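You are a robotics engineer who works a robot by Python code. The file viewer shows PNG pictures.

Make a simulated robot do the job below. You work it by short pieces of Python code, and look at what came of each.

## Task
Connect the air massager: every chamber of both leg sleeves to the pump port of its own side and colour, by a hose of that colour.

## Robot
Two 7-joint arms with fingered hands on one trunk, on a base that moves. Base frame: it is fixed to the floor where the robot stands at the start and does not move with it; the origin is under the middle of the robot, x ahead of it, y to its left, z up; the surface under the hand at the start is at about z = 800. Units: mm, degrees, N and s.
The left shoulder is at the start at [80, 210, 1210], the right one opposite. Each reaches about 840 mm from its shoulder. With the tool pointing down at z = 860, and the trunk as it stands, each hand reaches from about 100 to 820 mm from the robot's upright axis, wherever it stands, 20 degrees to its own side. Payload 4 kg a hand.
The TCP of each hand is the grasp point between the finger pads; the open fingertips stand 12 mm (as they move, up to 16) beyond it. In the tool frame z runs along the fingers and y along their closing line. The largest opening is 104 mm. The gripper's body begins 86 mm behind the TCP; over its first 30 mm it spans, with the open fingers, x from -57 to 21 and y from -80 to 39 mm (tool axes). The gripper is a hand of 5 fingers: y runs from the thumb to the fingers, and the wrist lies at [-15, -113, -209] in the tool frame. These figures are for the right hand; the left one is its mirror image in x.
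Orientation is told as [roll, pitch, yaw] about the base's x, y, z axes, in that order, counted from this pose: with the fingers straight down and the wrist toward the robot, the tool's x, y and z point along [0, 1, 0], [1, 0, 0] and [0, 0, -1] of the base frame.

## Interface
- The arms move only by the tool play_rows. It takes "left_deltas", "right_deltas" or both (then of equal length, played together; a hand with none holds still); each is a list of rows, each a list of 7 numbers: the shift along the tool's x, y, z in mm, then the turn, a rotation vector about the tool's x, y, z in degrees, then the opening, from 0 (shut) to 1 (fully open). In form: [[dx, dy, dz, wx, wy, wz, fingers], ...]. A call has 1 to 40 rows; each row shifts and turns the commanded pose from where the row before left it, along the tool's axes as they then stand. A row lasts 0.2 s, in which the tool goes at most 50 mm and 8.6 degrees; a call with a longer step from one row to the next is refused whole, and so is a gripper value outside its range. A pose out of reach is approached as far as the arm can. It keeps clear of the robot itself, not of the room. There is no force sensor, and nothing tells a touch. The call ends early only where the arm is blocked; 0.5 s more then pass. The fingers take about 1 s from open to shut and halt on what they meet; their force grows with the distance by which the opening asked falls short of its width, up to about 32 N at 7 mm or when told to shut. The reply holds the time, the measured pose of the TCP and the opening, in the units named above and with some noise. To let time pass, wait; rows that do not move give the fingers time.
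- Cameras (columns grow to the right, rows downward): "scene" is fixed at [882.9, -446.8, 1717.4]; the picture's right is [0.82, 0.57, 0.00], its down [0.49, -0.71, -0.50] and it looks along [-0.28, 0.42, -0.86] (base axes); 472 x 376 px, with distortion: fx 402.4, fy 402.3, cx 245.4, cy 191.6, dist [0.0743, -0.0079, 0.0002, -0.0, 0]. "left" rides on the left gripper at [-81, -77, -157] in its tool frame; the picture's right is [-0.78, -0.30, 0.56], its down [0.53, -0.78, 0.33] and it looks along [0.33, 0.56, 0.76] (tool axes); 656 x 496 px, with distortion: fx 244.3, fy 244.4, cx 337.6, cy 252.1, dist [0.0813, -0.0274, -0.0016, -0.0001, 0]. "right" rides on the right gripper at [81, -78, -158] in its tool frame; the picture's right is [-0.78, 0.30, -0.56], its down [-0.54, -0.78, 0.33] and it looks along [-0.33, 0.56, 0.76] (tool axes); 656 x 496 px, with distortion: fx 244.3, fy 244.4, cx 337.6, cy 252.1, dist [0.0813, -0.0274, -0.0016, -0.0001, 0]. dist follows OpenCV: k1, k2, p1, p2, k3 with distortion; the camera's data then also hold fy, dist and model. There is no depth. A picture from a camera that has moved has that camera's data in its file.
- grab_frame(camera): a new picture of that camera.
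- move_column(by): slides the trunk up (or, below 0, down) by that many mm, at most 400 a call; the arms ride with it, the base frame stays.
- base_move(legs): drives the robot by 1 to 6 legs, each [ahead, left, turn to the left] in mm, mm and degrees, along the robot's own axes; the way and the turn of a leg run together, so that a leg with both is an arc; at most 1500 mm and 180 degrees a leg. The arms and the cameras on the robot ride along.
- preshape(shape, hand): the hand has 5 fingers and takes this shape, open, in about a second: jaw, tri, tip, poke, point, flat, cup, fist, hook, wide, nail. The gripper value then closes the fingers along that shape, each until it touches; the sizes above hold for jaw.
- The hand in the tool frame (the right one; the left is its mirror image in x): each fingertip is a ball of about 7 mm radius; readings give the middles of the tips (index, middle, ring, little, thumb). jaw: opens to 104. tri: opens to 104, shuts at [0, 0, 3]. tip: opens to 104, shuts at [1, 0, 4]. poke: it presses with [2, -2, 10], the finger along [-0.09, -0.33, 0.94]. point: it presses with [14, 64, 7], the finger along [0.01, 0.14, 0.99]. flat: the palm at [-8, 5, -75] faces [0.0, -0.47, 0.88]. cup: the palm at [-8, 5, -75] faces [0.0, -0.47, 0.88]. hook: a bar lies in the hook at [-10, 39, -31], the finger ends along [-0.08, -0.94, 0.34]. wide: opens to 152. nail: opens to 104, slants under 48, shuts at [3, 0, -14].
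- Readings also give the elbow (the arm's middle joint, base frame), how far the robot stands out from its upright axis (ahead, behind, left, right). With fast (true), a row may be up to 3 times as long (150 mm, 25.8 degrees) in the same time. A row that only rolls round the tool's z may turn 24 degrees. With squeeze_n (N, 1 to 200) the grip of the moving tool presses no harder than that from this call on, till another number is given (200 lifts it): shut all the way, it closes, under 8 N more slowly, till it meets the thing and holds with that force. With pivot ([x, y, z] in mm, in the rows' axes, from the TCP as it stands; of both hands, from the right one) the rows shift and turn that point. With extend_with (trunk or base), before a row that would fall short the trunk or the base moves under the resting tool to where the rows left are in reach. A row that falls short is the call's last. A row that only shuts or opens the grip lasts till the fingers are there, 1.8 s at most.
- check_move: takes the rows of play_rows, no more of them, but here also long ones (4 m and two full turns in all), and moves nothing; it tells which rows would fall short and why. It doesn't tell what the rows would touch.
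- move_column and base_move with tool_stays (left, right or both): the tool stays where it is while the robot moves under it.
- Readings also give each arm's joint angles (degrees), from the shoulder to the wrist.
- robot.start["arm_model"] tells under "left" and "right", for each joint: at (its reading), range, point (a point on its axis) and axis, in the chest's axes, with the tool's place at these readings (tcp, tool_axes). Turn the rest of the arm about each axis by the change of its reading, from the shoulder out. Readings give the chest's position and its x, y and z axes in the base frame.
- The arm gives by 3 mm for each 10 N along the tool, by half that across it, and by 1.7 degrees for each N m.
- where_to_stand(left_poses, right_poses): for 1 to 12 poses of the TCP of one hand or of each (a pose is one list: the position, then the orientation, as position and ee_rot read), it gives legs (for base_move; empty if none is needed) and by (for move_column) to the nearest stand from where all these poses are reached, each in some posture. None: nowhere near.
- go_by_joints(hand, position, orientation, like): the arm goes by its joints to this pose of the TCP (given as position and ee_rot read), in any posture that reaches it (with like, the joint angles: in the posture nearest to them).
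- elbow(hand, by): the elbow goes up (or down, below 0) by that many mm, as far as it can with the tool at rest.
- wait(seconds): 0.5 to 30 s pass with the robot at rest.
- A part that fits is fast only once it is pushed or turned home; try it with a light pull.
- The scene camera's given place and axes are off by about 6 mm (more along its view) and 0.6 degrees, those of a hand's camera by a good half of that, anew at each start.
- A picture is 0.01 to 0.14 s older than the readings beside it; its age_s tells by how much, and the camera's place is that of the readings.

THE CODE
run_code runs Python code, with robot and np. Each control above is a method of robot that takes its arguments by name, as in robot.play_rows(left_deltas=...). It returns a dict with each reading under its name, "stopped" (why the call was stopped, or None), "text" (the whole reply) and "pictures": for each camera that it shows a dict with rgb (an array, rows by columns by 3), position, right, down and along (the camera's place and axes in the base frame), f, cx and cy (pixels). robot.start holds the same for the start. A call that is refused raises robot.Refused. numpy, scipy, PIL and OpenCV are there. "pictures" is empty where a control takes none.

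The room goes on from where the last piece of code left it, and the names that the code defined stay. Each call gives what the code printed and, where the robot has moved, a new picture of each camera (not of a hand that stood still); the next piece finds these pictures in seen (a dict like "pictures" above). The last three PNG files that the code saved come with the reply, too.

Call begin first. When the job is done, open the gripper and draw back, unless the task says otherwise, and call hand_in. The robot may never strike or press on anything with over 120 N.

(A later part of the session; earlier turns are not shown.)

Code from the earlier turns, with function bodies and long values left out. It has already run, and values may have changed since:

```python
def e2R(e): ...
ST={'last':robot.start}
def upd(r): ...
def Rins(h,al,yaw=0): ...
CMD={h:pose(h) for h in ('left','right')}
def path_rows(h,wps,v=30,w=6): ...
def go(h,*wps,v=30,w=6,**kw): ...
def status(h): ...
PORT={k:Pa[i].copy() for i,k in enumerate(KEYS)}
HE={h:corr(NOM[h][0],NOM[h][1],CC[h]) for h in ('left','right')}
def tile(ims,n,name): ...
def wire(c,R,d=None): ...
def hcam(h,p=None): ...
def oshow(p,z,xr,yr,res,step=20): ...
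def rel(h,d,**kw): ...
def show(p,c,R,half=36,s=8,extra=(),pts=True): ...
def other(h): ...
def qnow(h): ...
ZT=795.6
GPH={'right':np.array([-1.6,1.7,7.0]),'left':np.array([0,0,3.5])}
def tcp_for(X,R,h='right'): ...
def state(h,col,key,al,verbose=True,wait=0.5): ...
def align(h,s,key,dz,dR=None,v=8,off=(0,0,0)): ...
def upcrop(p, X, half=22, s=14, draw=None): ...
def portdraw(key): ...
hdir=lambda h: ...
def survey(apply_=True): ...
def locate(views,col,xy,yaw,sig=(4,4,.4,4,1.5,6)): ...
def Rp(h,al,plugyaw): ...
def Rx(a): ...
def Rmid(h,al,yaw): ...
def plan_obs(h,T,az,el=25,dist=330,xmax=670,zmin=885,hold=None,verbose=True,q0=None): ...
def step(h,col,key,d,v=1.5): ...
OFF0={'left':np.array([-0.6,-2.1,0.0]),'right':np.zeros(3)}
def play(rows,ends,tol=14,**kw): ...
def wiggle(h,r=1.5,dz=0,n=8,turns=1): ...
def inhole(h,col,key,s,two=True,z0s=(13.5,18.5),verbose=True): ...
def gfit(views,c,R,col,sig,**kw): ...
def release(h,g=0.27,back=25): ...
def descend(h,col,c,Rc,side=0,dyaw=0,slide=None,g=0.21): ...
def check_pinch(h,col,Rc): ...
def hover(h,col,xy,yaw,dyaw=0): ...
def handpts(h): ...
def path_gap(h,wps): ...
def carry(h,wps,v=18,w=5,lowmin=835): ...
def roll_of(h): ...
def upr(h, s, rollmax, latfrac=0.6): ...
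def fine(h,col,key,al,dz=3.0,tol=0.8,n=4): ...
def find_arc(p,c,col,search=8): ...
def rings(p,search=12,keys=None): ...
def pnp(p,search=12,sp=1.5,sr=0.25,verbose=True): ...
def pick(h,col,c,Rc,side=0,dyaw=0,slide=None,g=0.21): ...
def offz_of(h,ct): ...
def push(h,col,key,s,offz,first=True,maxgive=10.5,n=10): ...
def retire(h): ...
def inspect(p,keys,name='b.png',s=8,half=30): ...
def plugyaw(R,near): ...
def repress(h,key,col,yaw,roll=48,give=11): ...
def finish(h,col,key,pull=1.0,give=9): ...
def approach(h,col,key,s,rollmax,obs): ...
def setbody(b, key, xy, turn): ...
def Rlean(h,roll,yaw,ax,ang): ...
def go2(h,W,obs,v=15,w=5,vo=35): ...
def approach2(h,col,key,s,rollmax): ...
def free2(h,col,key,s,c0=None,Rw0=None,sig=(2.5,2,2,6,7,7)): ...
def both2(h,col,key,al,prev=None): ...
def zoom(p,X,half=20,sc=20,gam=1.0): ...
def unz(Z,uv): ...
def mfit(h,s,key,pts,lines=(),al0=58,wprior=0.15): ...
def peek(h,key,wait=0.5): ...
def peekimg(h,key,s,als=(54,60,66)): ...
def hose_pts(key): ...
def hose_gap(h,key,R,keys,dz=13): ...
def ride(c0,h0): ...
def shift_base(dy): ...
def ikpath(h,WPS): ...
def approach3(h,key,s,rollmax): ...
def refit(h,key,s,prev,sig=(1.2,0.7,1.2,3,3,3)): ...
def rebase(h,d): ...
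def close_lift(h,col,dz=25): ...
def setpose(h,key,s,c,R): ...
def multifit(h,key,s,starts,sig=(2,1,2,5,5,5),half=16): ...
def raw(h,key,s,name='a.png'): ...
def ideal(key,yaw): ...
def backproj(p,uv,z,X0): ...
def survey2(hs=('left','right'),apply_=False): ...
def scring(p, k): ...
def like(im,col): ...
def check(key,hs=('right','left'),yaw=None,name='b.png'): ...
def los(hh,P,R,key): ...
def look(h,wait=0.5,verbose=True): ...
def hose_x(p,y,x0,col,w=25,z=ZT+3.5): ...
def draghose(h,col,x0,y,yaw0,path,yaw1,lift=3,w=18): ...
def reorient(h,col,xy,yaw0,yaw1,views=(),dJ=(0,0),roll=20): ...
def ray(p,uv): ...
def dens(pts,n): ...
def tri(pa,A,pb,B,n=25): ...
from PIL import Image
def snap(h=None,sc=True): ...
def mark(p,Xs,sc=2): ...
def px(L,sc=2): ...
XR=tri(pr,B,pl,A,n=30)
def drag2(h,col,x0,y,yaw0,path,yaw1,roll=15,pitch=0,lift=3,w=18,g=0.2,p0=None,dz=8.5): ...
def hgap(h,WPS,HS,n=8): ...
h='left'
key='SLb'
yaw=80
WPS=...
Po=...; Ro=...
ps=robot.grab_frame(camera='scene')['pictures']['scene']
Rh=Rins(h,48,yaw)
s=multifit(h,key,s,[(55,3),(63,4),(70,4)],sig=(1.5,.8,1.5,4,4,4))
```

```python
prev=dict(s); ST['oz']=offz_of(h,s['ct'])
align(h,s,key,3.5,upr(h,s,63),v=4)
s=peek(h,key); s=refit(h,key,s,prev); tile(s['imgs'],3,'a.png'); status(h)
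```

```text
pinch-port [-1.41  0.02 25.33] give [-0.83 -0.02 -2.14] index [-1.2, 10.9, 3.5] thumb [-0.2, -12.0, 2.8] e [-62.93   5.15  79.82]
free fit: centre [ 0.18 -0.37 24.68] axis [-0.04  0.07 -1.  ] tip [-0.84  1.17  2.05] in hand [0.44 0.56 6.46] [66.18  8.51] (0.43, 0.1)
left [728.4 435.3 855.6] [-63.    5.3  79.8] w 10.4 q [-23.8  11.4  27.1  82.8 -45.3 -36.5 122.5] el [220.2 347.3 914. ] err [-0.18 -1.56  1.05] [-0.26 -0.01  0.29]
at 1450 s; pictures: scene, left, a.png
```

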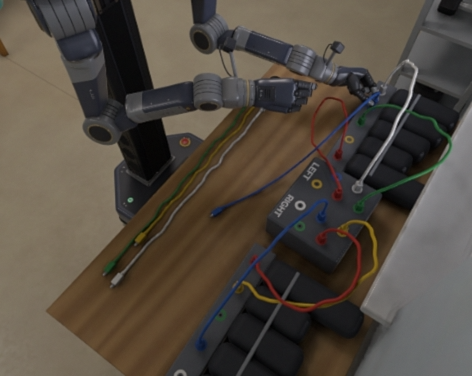

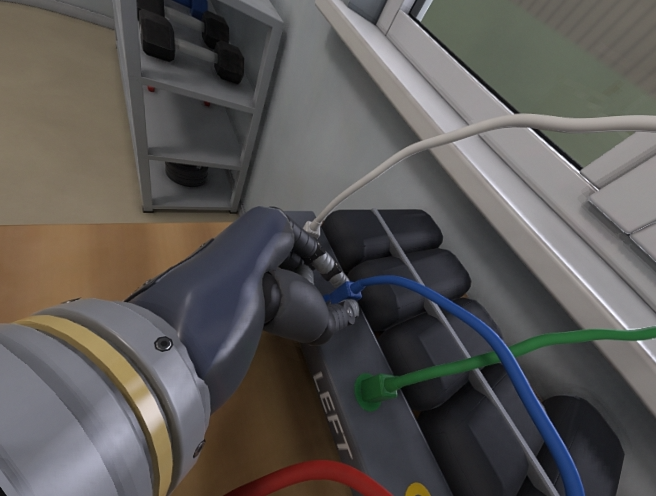

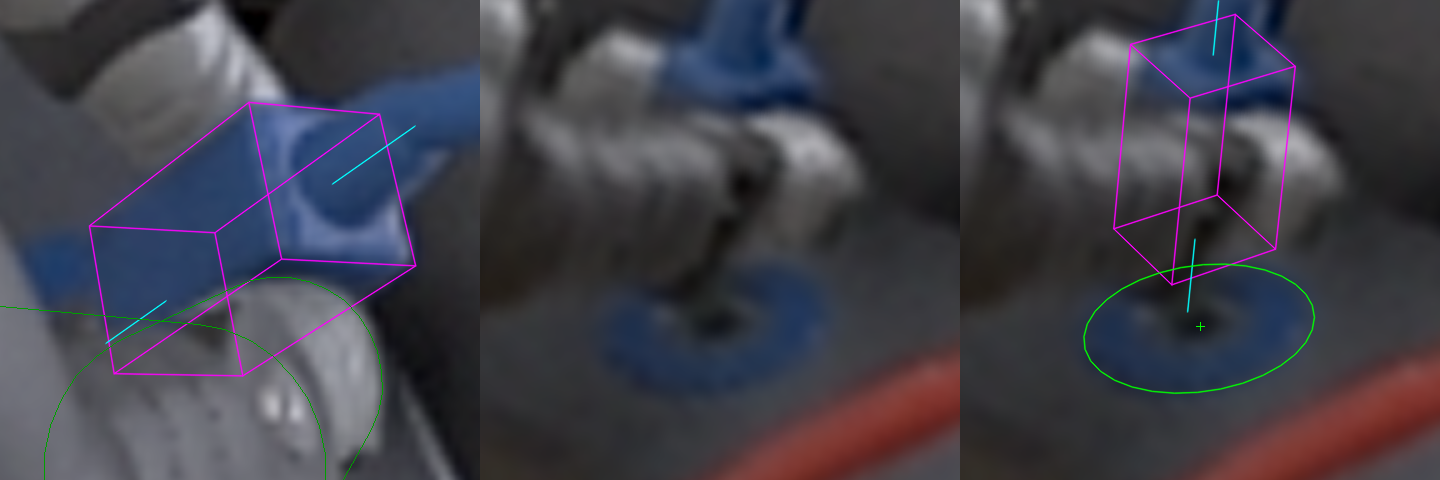

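```python
def enh(im,lo=15,hi=150): return np.clip((im.astype(float)-lo)/(hi-lo)*255,0,255).astype(np.uint8)
def avg(hh,n=5): return np.mean([hcam(hh)['rgb'].astype(float) for _ in range(n)],0)
pl=dict(s['p']); pl['rgb']=avg('left').round().astype(np.uint8); po=dict(s['po']); po['rgb']=avg('right').round().astype(np.uint8)
X=PORT[key]+[0,0,14]
tile([enh(show(pl,s['cw'],s['Rw'],24,14)),enh(upcrop(pl,X+[0,0,8],24,14)),enh(upcrop(po,X,16,21),10,120)],3,'a.png')
```

```text
at 1450 s; pictures: none, as the robot has not moved
```

```python
ims=[enh(show(pl,s['cw'],s['Rw'],24,13)),enh(upcrop(pl,X+[0,0,8],24,13)),enh(upcrop(po,X,24,13),10,120)]
print([i.shape for i in ims]); Image.fromarray(np.hstack(ims)).save('b.png')
```

```text
[(624, 624, 3), (624, 624, 3), (624, 624, 3)]
at 1450 s; pictures: b.png
```

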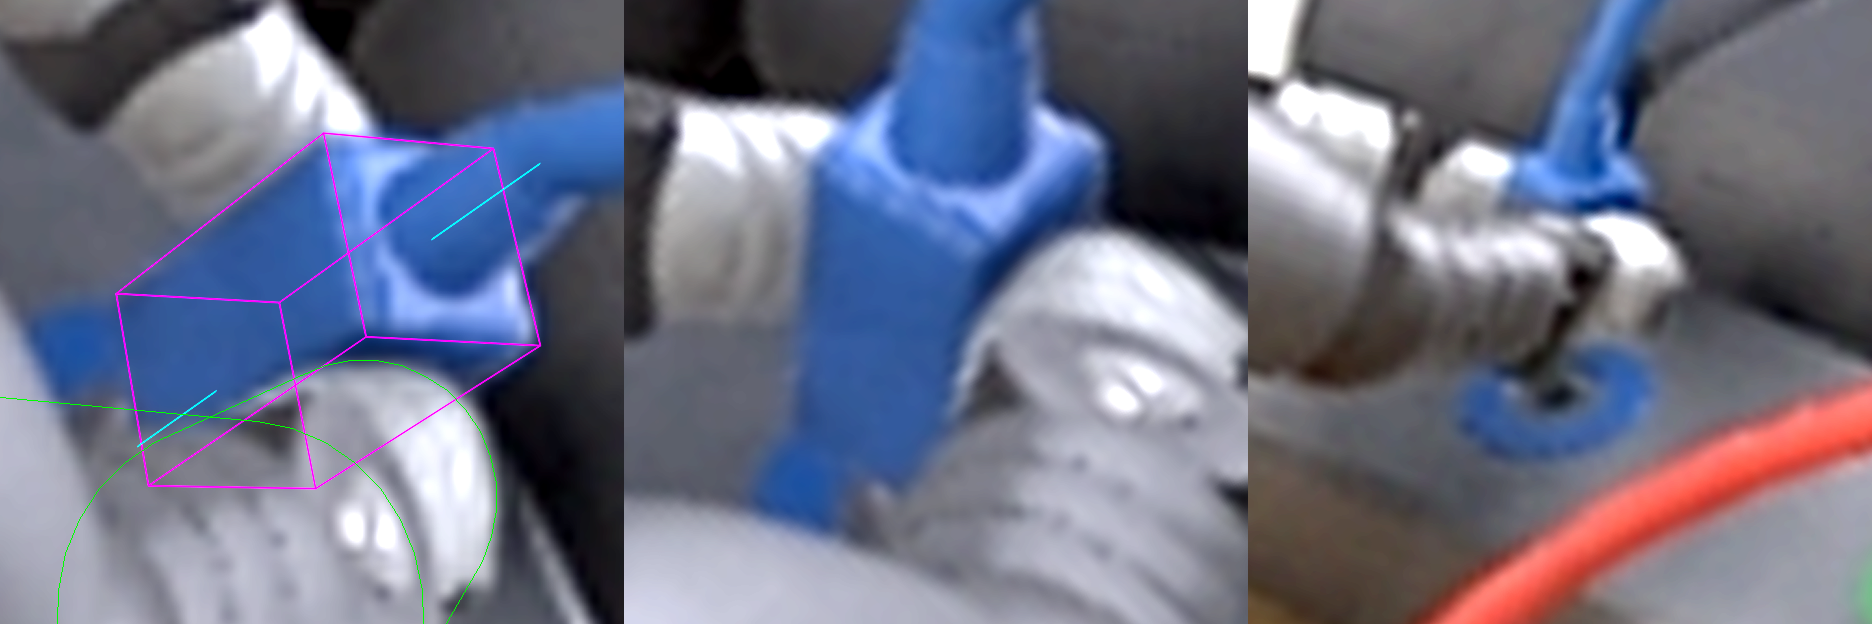

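```python
ST['oz']=offz_of(h,s['ct']); OFF0[h]=s['P']-CMD[h][0]; print(ST['oz'])
rel(h,[1.9,-1.2,0],v=1.5)
s=step(h,'b',key,[0,0,-5.0])
def big(h,key,s,name='b.png',n=3,lo=12,hi=135):
    pl=dict(s['p']); pl['rgb']=avg(h,n).round().astype(np.uint8); po=dict(s['po']); po['rgb']=avg(other(h),n).round().astype(np.uint8); X=PORT[key]+[0,0,14]
    c,R=(s['hc'],s['hR']) if 'hc' in s else (s['cw'],s['Rw'])
    tile([enh(show(pl,c,R,24,10),lo,hi+20),enh(upcrop(pl,X+[0,0,4],24,10),lo,hi+20),enh(upcrop(po,X,16,15),lo,hi),enh(upcrop(po,X,16,15,wire(c,R)+portdraw(key)),lo,hi)],4,name)
big(h,key,s)
```

```text
-0.6568336736182481
in hole: gap 9.5 centre [ 1.98 -0.69] in hand [-0.94  0.61  5.59] cands [(0.438, 9.5), (0.433, 9.3)]
   pinch-port [ 0.5  -0.53 21.  ] give [0.01 0.66 0.66]
at 1453 s; pictures: scene, left, b.png
```

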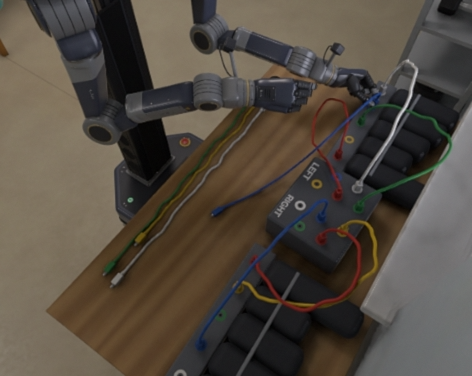

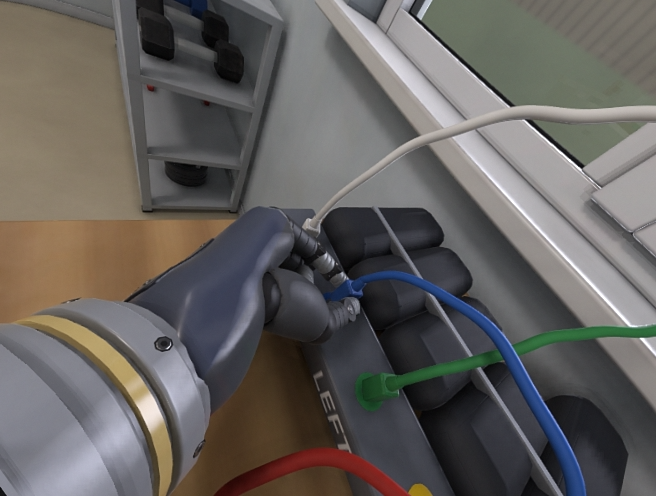

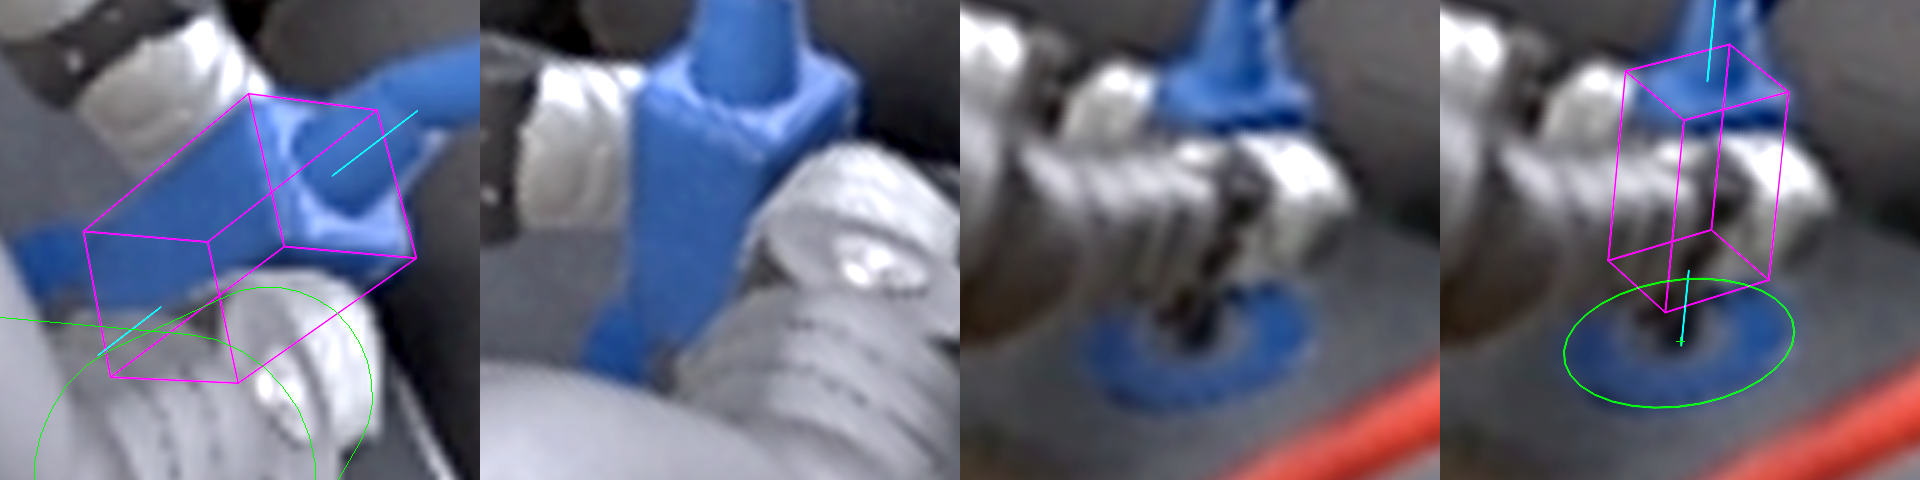

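```python
s=step(h,'b',key,[0.3,0,-3.0]); big(h,key,s)
```

```text
in hole: gap 9.0 centre [ 2.46 -0.42] in hand [-0.55  0.82  5.66] cands [(0.414, 9.0), (0.301, -5.1)]
   pinch-port [ 1.06 -0.44 20.94] give [0.27 0.74 3.59]
at 1455 s; pictures: scene, b.png
```

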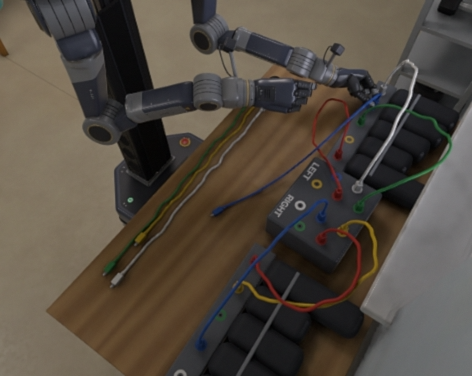

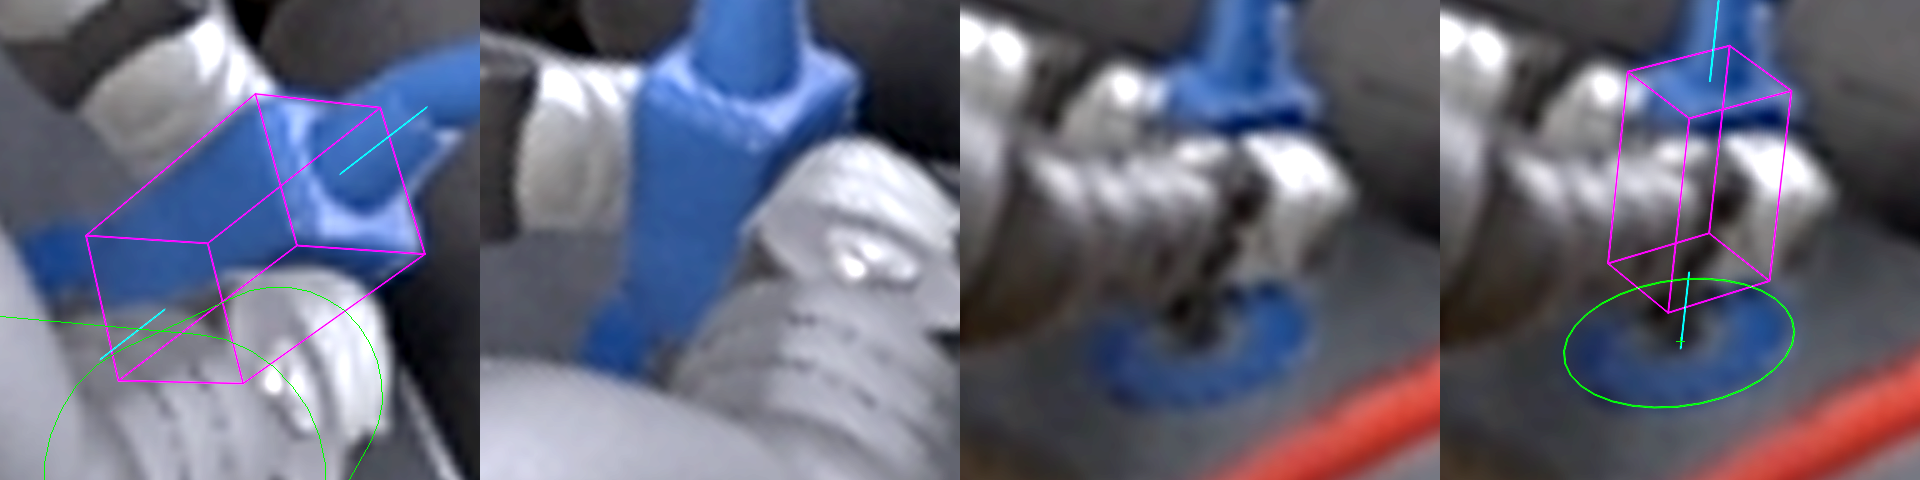

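```python
rel(h,[0,0,7.5],v=2)
Po2,Ro2=plan_obs('right',PORT[key]+[0,0,12],-122,16,380,650,935,q0=qnow('right'))
print(hgap('right',[(Po2+Ro2@GPH['right'],Ro2)],[XR]),path_gap('right',[(Po2,Ro2)]))
cp=Po2+Ro2@HE['right'][0]; L=np.linspace(0,1,300)[:,None]
for dz in (0,10,20): print(dz,np.linalg.norm((PORT[key]+[0,0,dz]+L*(cp-PORT[key]-[0,0,dz]))[:,None]-dens(XR,200)[None],axis=2).min().round(1))
```

```text
obs right [632. 268. 950.] [-54. -15. 117.] q [  18.   34.  -53.   85.   77.  -49. -105.] cost 3.9 dist 400 az -125 el 18 gap 60 low 935
[[43.]] (60, 935)
0 37.9
10 32.2
20 26.4
at 1457 s; pictures: scene, left
```

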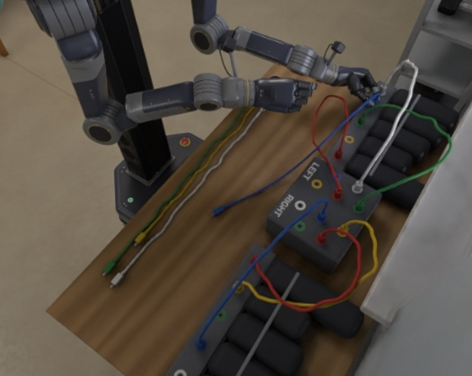

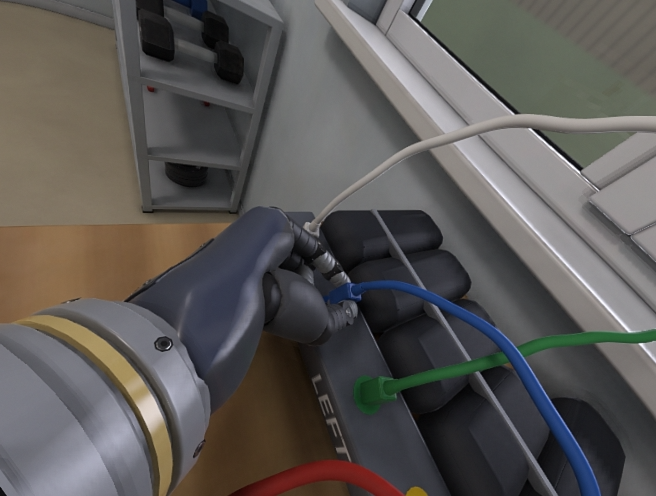

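```python
rows,end=path_rows('right',[(Po2,Ro2)],20,6); print(len(rows),robot.check_move(right_deltas=rows[:40])['text'][:200])
go('right',(Po2,Ro2),v=20,w=6); status('right')
s=peek(h,key); s=multifit(h,key,s,[(63,7),(72,7)],sig=(1.5,.8,1.5,4,4,4)); big(h,key,s)
```

```text
20 every row is in reach
right fingertips at the last pose, as now bent (base frame): [[625.0, 287.0, 955.0], [606.0, 242.0, 984.0], [613.0, 237.0, 1001.0], [615.0, 233.0, 1013.0], [642.0, 252.0, 945.0]]
right [631.2 269.3 951.6] [-54.2 -14.3 116.8] w 27.9 q [  27.8   45.9  -74.4   86.1   88.2  -35.9 -101.7] el [ 367.8 -163.8  999.5] err [-0.72  1.51  1.42] [-0.42 -0.06  0.22]
pinch-port [ 0.11  1.02 25.61] give [-0.67  2.2   0.78] index [-2.2, 12.3, 4.1] thumb [-1.7, -11.6, 3.6] e [-62.84   5.21  79.84]
free fit: centre [ 3.29  1.18 24.73] axis [-0.08  0.   -1.  ] tip [1.46 1.27 2.1 ] in hand [-0.09  1.39  7.83] [67.44  4.61] (0.4, 0.0)
free fit: centre [ 3.07  1.08 24.84] axis [-0.11 -0.   -0.99] tip [0.6  1.03 2.27] in hand [-0.09  1.25  7.61] [68.98  3.94] (0.41, 0.0)
best tip [0.6  1.03 2.27] al 68.98497127017313 [0.436, 0.435]
at 1462 s; pictures: scene, right, a.png, b.png
```

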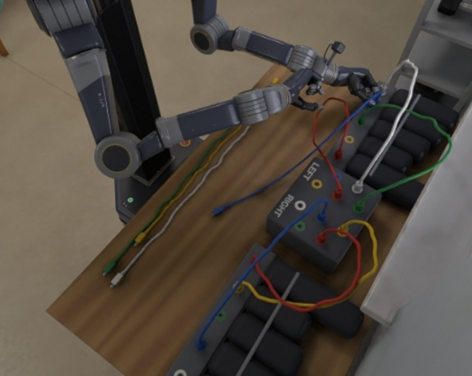

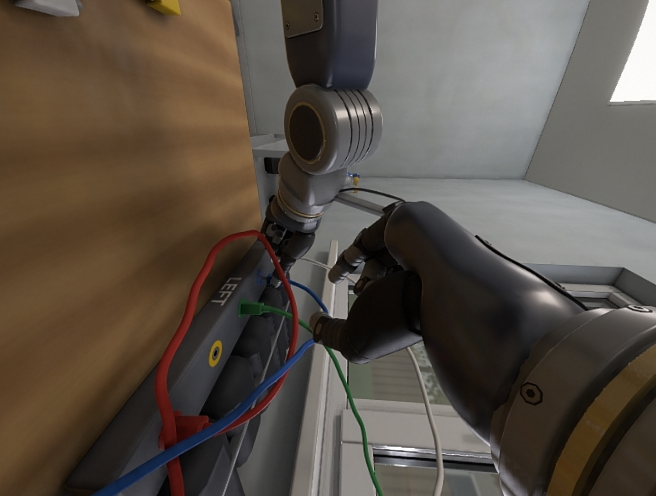

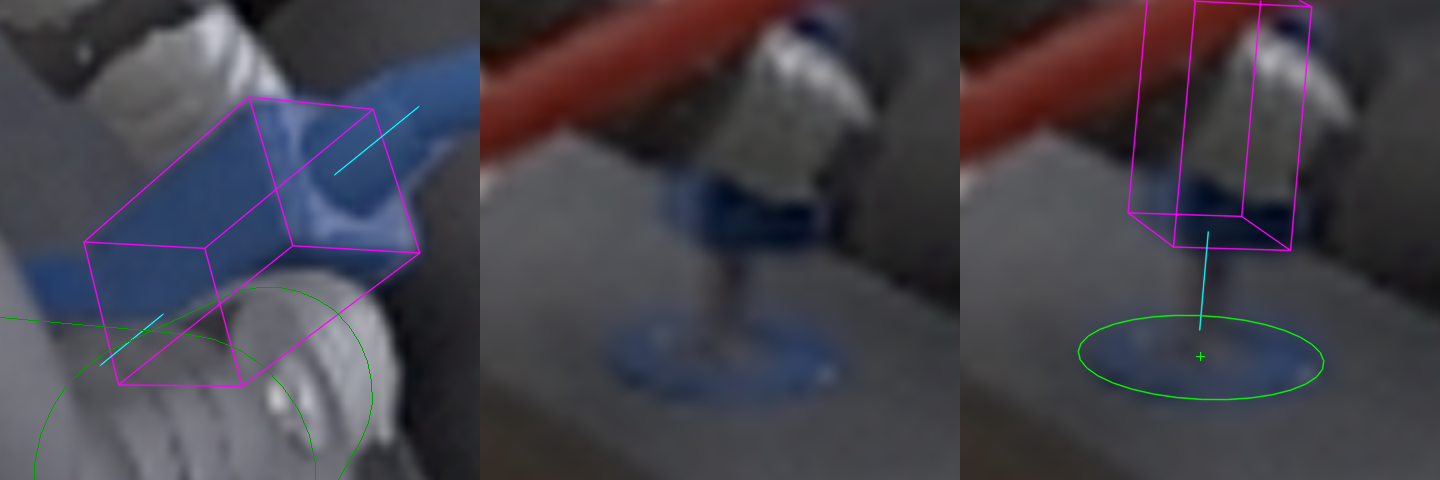

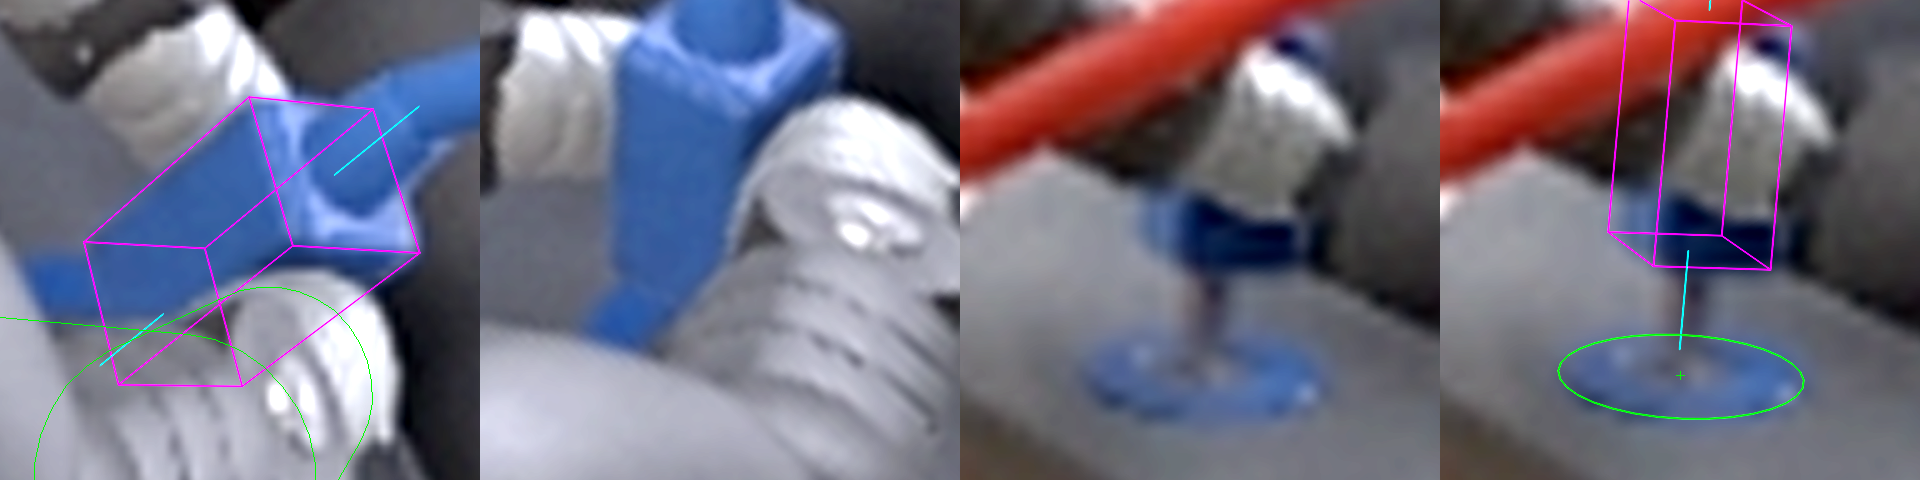

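```python
ST['oz']=offz_of(h,s['ct']); OFF0[h]=s['P']-CMD[h][0]; print(ST['oz'])
rel(h,[-0.3,-0.9,0],v=1.5); rel(h,[0,0,-3.8],v=1.2)
s=step(h,'b',key,[-2.2,0,-2.0],v=1); big(h,key,s)
```

```text
-0.7676256905757649
in hole: gap 7.7 centre [ 2.18 -0.55] in hand [0.95 1.91 7.79] cands [(0.464, 7.7), (0.464, 7.6)]
   pinch-port [-0.58 -1.22 22.03] give [ 1.8  -1.34  2.2 ]
at 1465 s; pictures: scene, left, b.png
```

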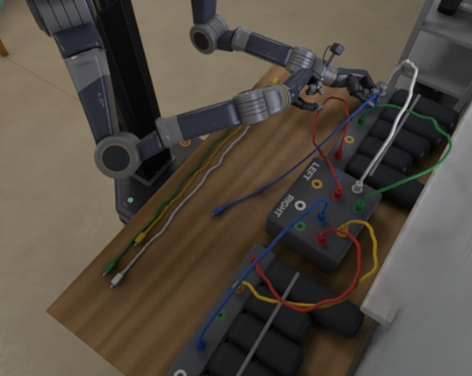

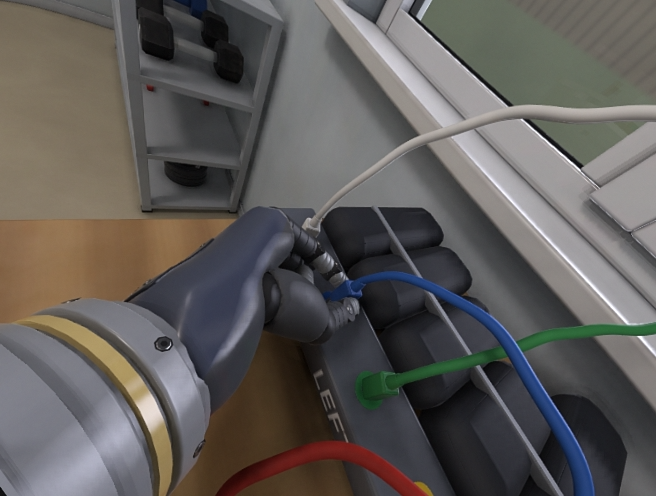

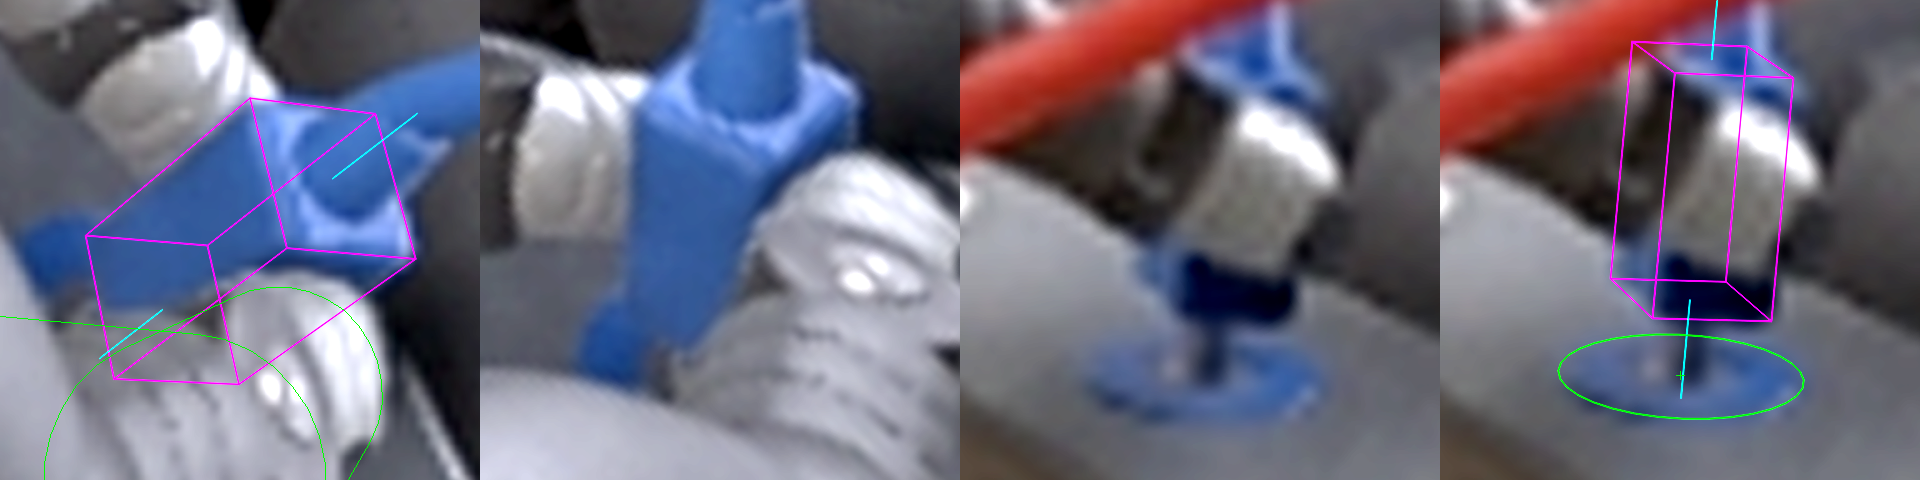

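```python
s=push(h,'b',key,s,ST['oz'],first=False,n=6); big(h,key,s); print(ST['last']['left_fingertips'])
```

```text
in hole: gap 7.5 centre [ 1.4  -0.57] in hand [0.7  1.95 7.82] cands [(0.463, 7.5), (0.462, 7.7)]
   pinch-port [-1.51 -1.28 21.61] give [ 2.39 -1.78  2.77]
   depth by hand: gap 8.3
in hole: gap 6.5 centre [ 0.74 -0.51] in hand [0.01 1.94 7.45] cands [(0.448, 6.5), (0.448, 6.5)]
   pinch-port [-2.17 -1.27 19.81] give [ 2.69 -2.16  4.45]
   depth by hand: gap 6.5
in hole: gap 5.0 centre [ 0.31 -0.34] in hand [0.2  2.   7.74] cands [(0.436, 5.0), (0.434, 4.1)]
   pinch-port [-2.78 -1.11 18.64] give [ 2.59 -2.36  6.76]
   depth by hand: gap 5.4
in hole: gap 0.5 centre [0.36 0.03] in hand [0.74 2.05 8.64] cands [(0.425, 0.5), (0.422, 1.1)]
   pinch-port [-3.29 -0.59 14.99] give [ 2.31 -2.07  6.61]
   depth by hand: gap 1.7
in hole: gap 0.6 centre [0.01 0.13] in hand [0.2  2.37 8.45] cands [(0.421, 0.6), (0.42, 0.4)]
   pinch-port [-3.78 -0.86 14.5 ] give [ 2.05 -2.32  9.6 ]
   depth by hand: gap 1.2
HOME
[[-0.9, 11.5, 3.0], [7.5, -2.5, -59.0], [24.6, -3.9, -66.0], [36.8, -5.5, -71.3], [-1.1, -10.5, 1.9]]
at 1471 s; pictures: scene, left, a.png, b.png
```

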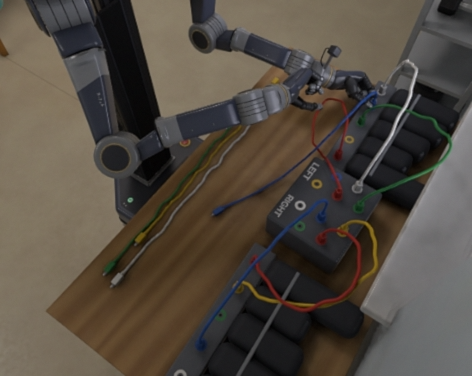

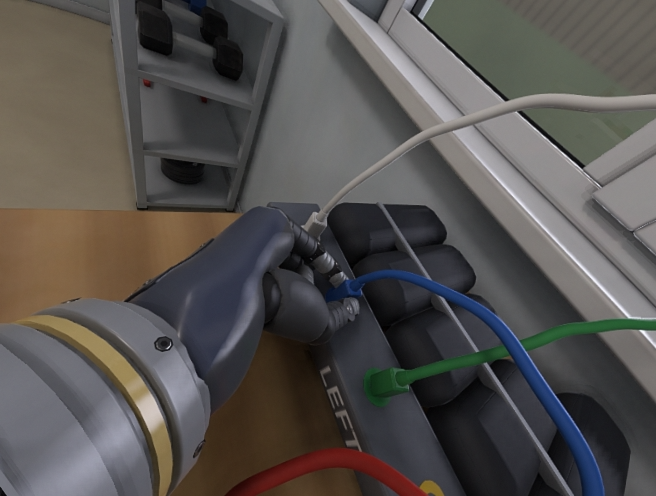

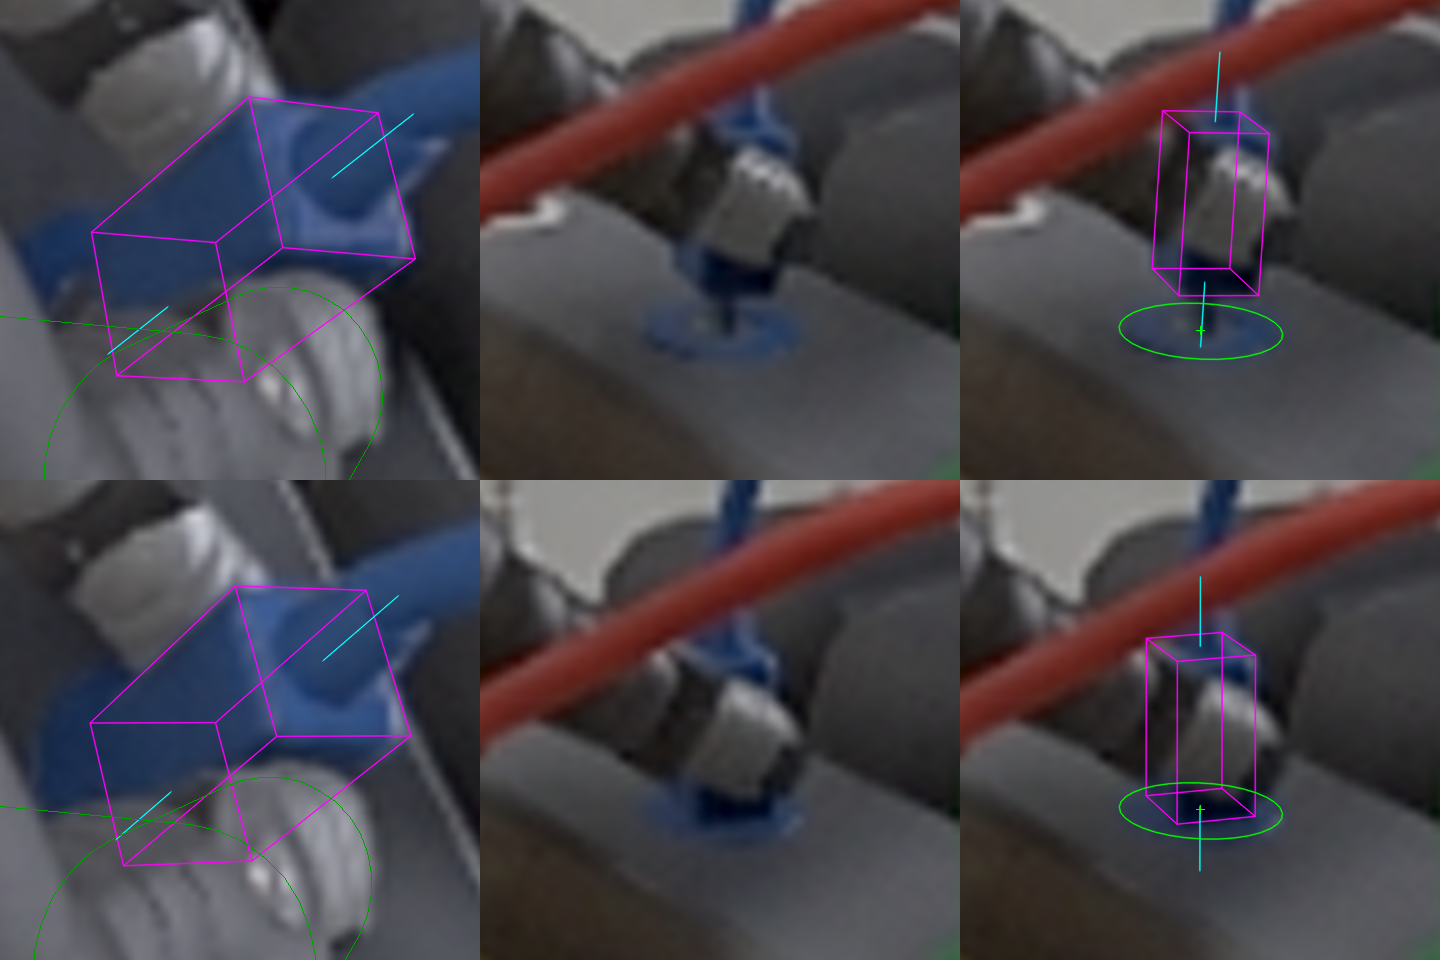

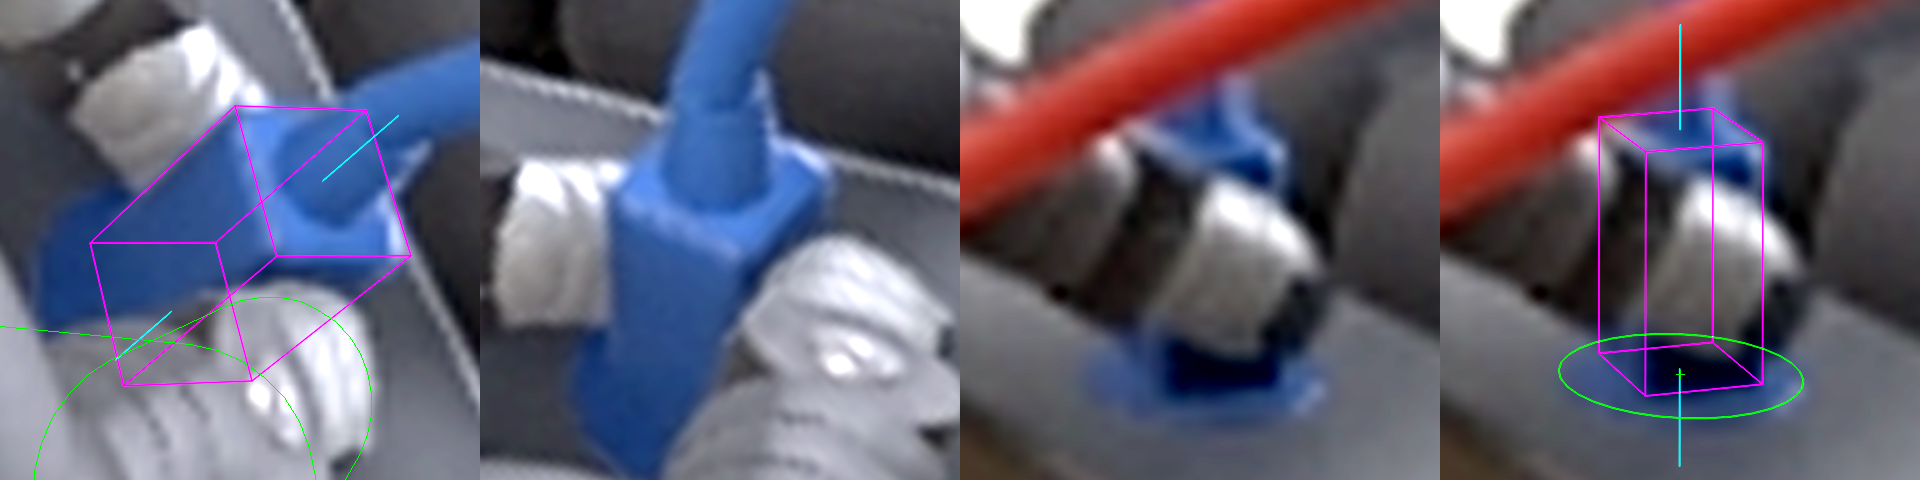

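```python
rel('right',[-10,-35,5],v=15)
print(path_gap(h,[(CMD[h][0]-70*hdir(h)+[0,0,59],CMD[h][1])]))
finish(h,'b',key); check(key,name='a.png')
```

```text
(101, 835)
press 14.5/9.6  pull 16.2/-0.2  press 13.8/8.4 (pinch height/give)
pnp left SLy~ SLg~ SLb~ shift [-0.42  0.41 -1.42] rot [ 0.02 -0.15  0.15] rms 0.05
left true tcp [657.03 450.54 899.25] [-63.23   5.4   79.65] off [ 0.44 -1.4  -0.96]
pnp right SLy SLg~ SLb~ shift [-0.37 -2.73 -2.08] rot [-0.32 -0.05  0.24] rms 0.14
right true tcp [619.47 230.82 953.  ] [-53.96 -14.77 116.33] off [-2.44 -1.96 -2.18]
SLb gap 0.6 centre [-0.11 -0.22] axis [ 0.01  0.01 -1.  ] score 0.61
at 1483 s; pictures: scene, right, left, b.png, a.png
```

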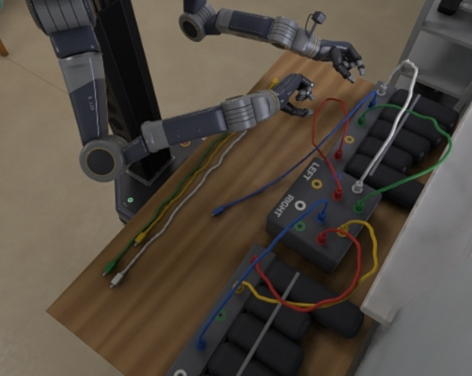

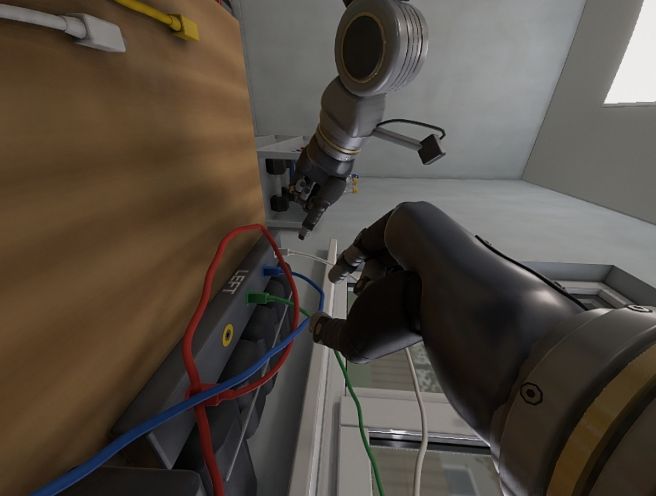

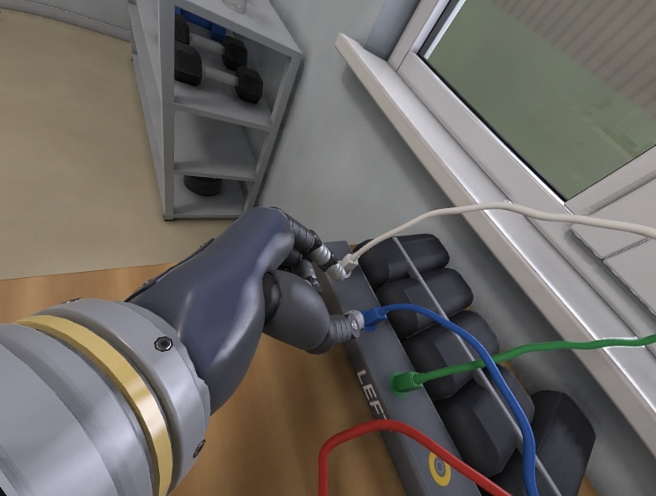

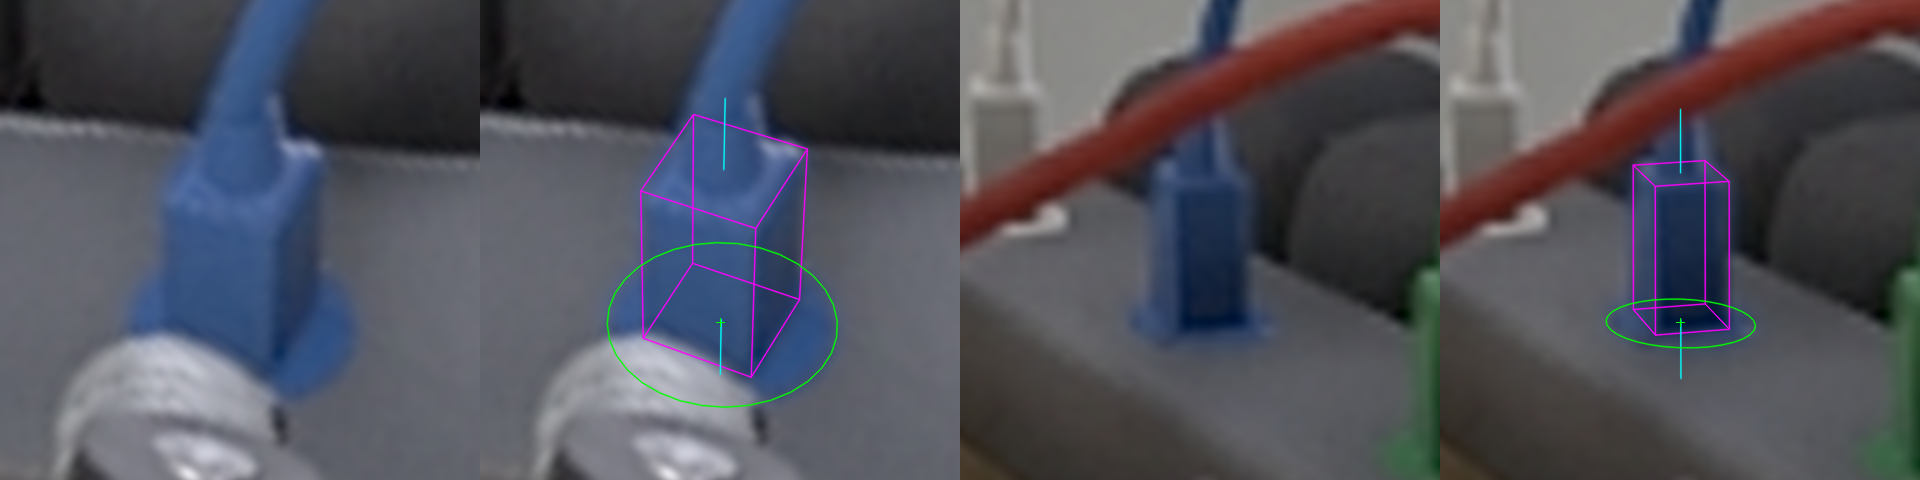

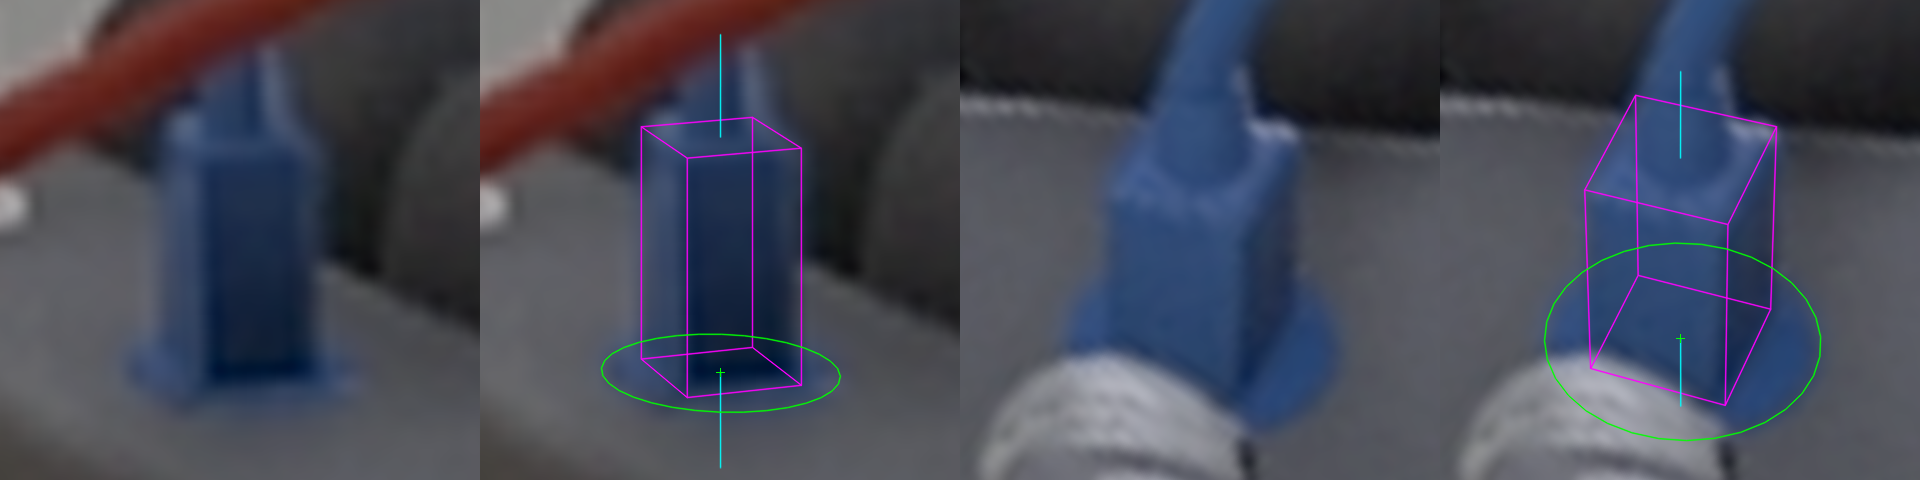

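```python
go('left',([600,490,990],Rins('left',50,55)),([520,520,1040],Rins('left',35,10)),v=25,w=7); status('left')
print(path_gap('right',[([590,170,1010],e2R([59,-27,-5])),([540,0,1000],e2R([20,-10,0])),([530,-150,970],e2R([0,-5,0]))]))
go('right',([590,170,1010],e2R([59,-27,-5])),([540,0,1000],e2R([20,-10,0])),([530,-150,970],e2R([0,-5,0])),v=25,w=7); status('right')
p0=look('right'); Image.fromarray(oshow(p0,ZT+5,(480,700),(-180,120),0.25)).save('a.png')
```

```text
left [ 520.6  520.1 1038.1] [-35.5  -0.4  10.2] w 27.9 q [  52.    34.7    0.6  107.    55.8 -115.3    6.9] el [279.  494.8 952.8] err [ 0.6  0.1 -1.9] [-0.42 -0.48  0.2 ]
(269, 940)
right [ 530.1 -147.8  971.6] [ 0.1 -5.3  0.3] w 27.9 q [ 84.8  35.5 -66.3 125.   38.2 -89.2   7.5] el [ 184.8 -217.8  962.8] err [0.1 2.2 1.6] [ 0.1  -0.3   0.31]
pnp right PLy PRg PRw PLg~ PLr~ PLb~ PRr~ PRb~ SLr~ SRr~ shift [-1.6   0.54 -0.52] rot [ 0.05 -0.02  0.09] rms 0.13
right true tcp [ 528.65 -147.02  971.05] [-0.02 -5.4   0.25] off [-1.35  2.98  1.05]
at 1494 s; pictures: scene, right, left, a.png
```

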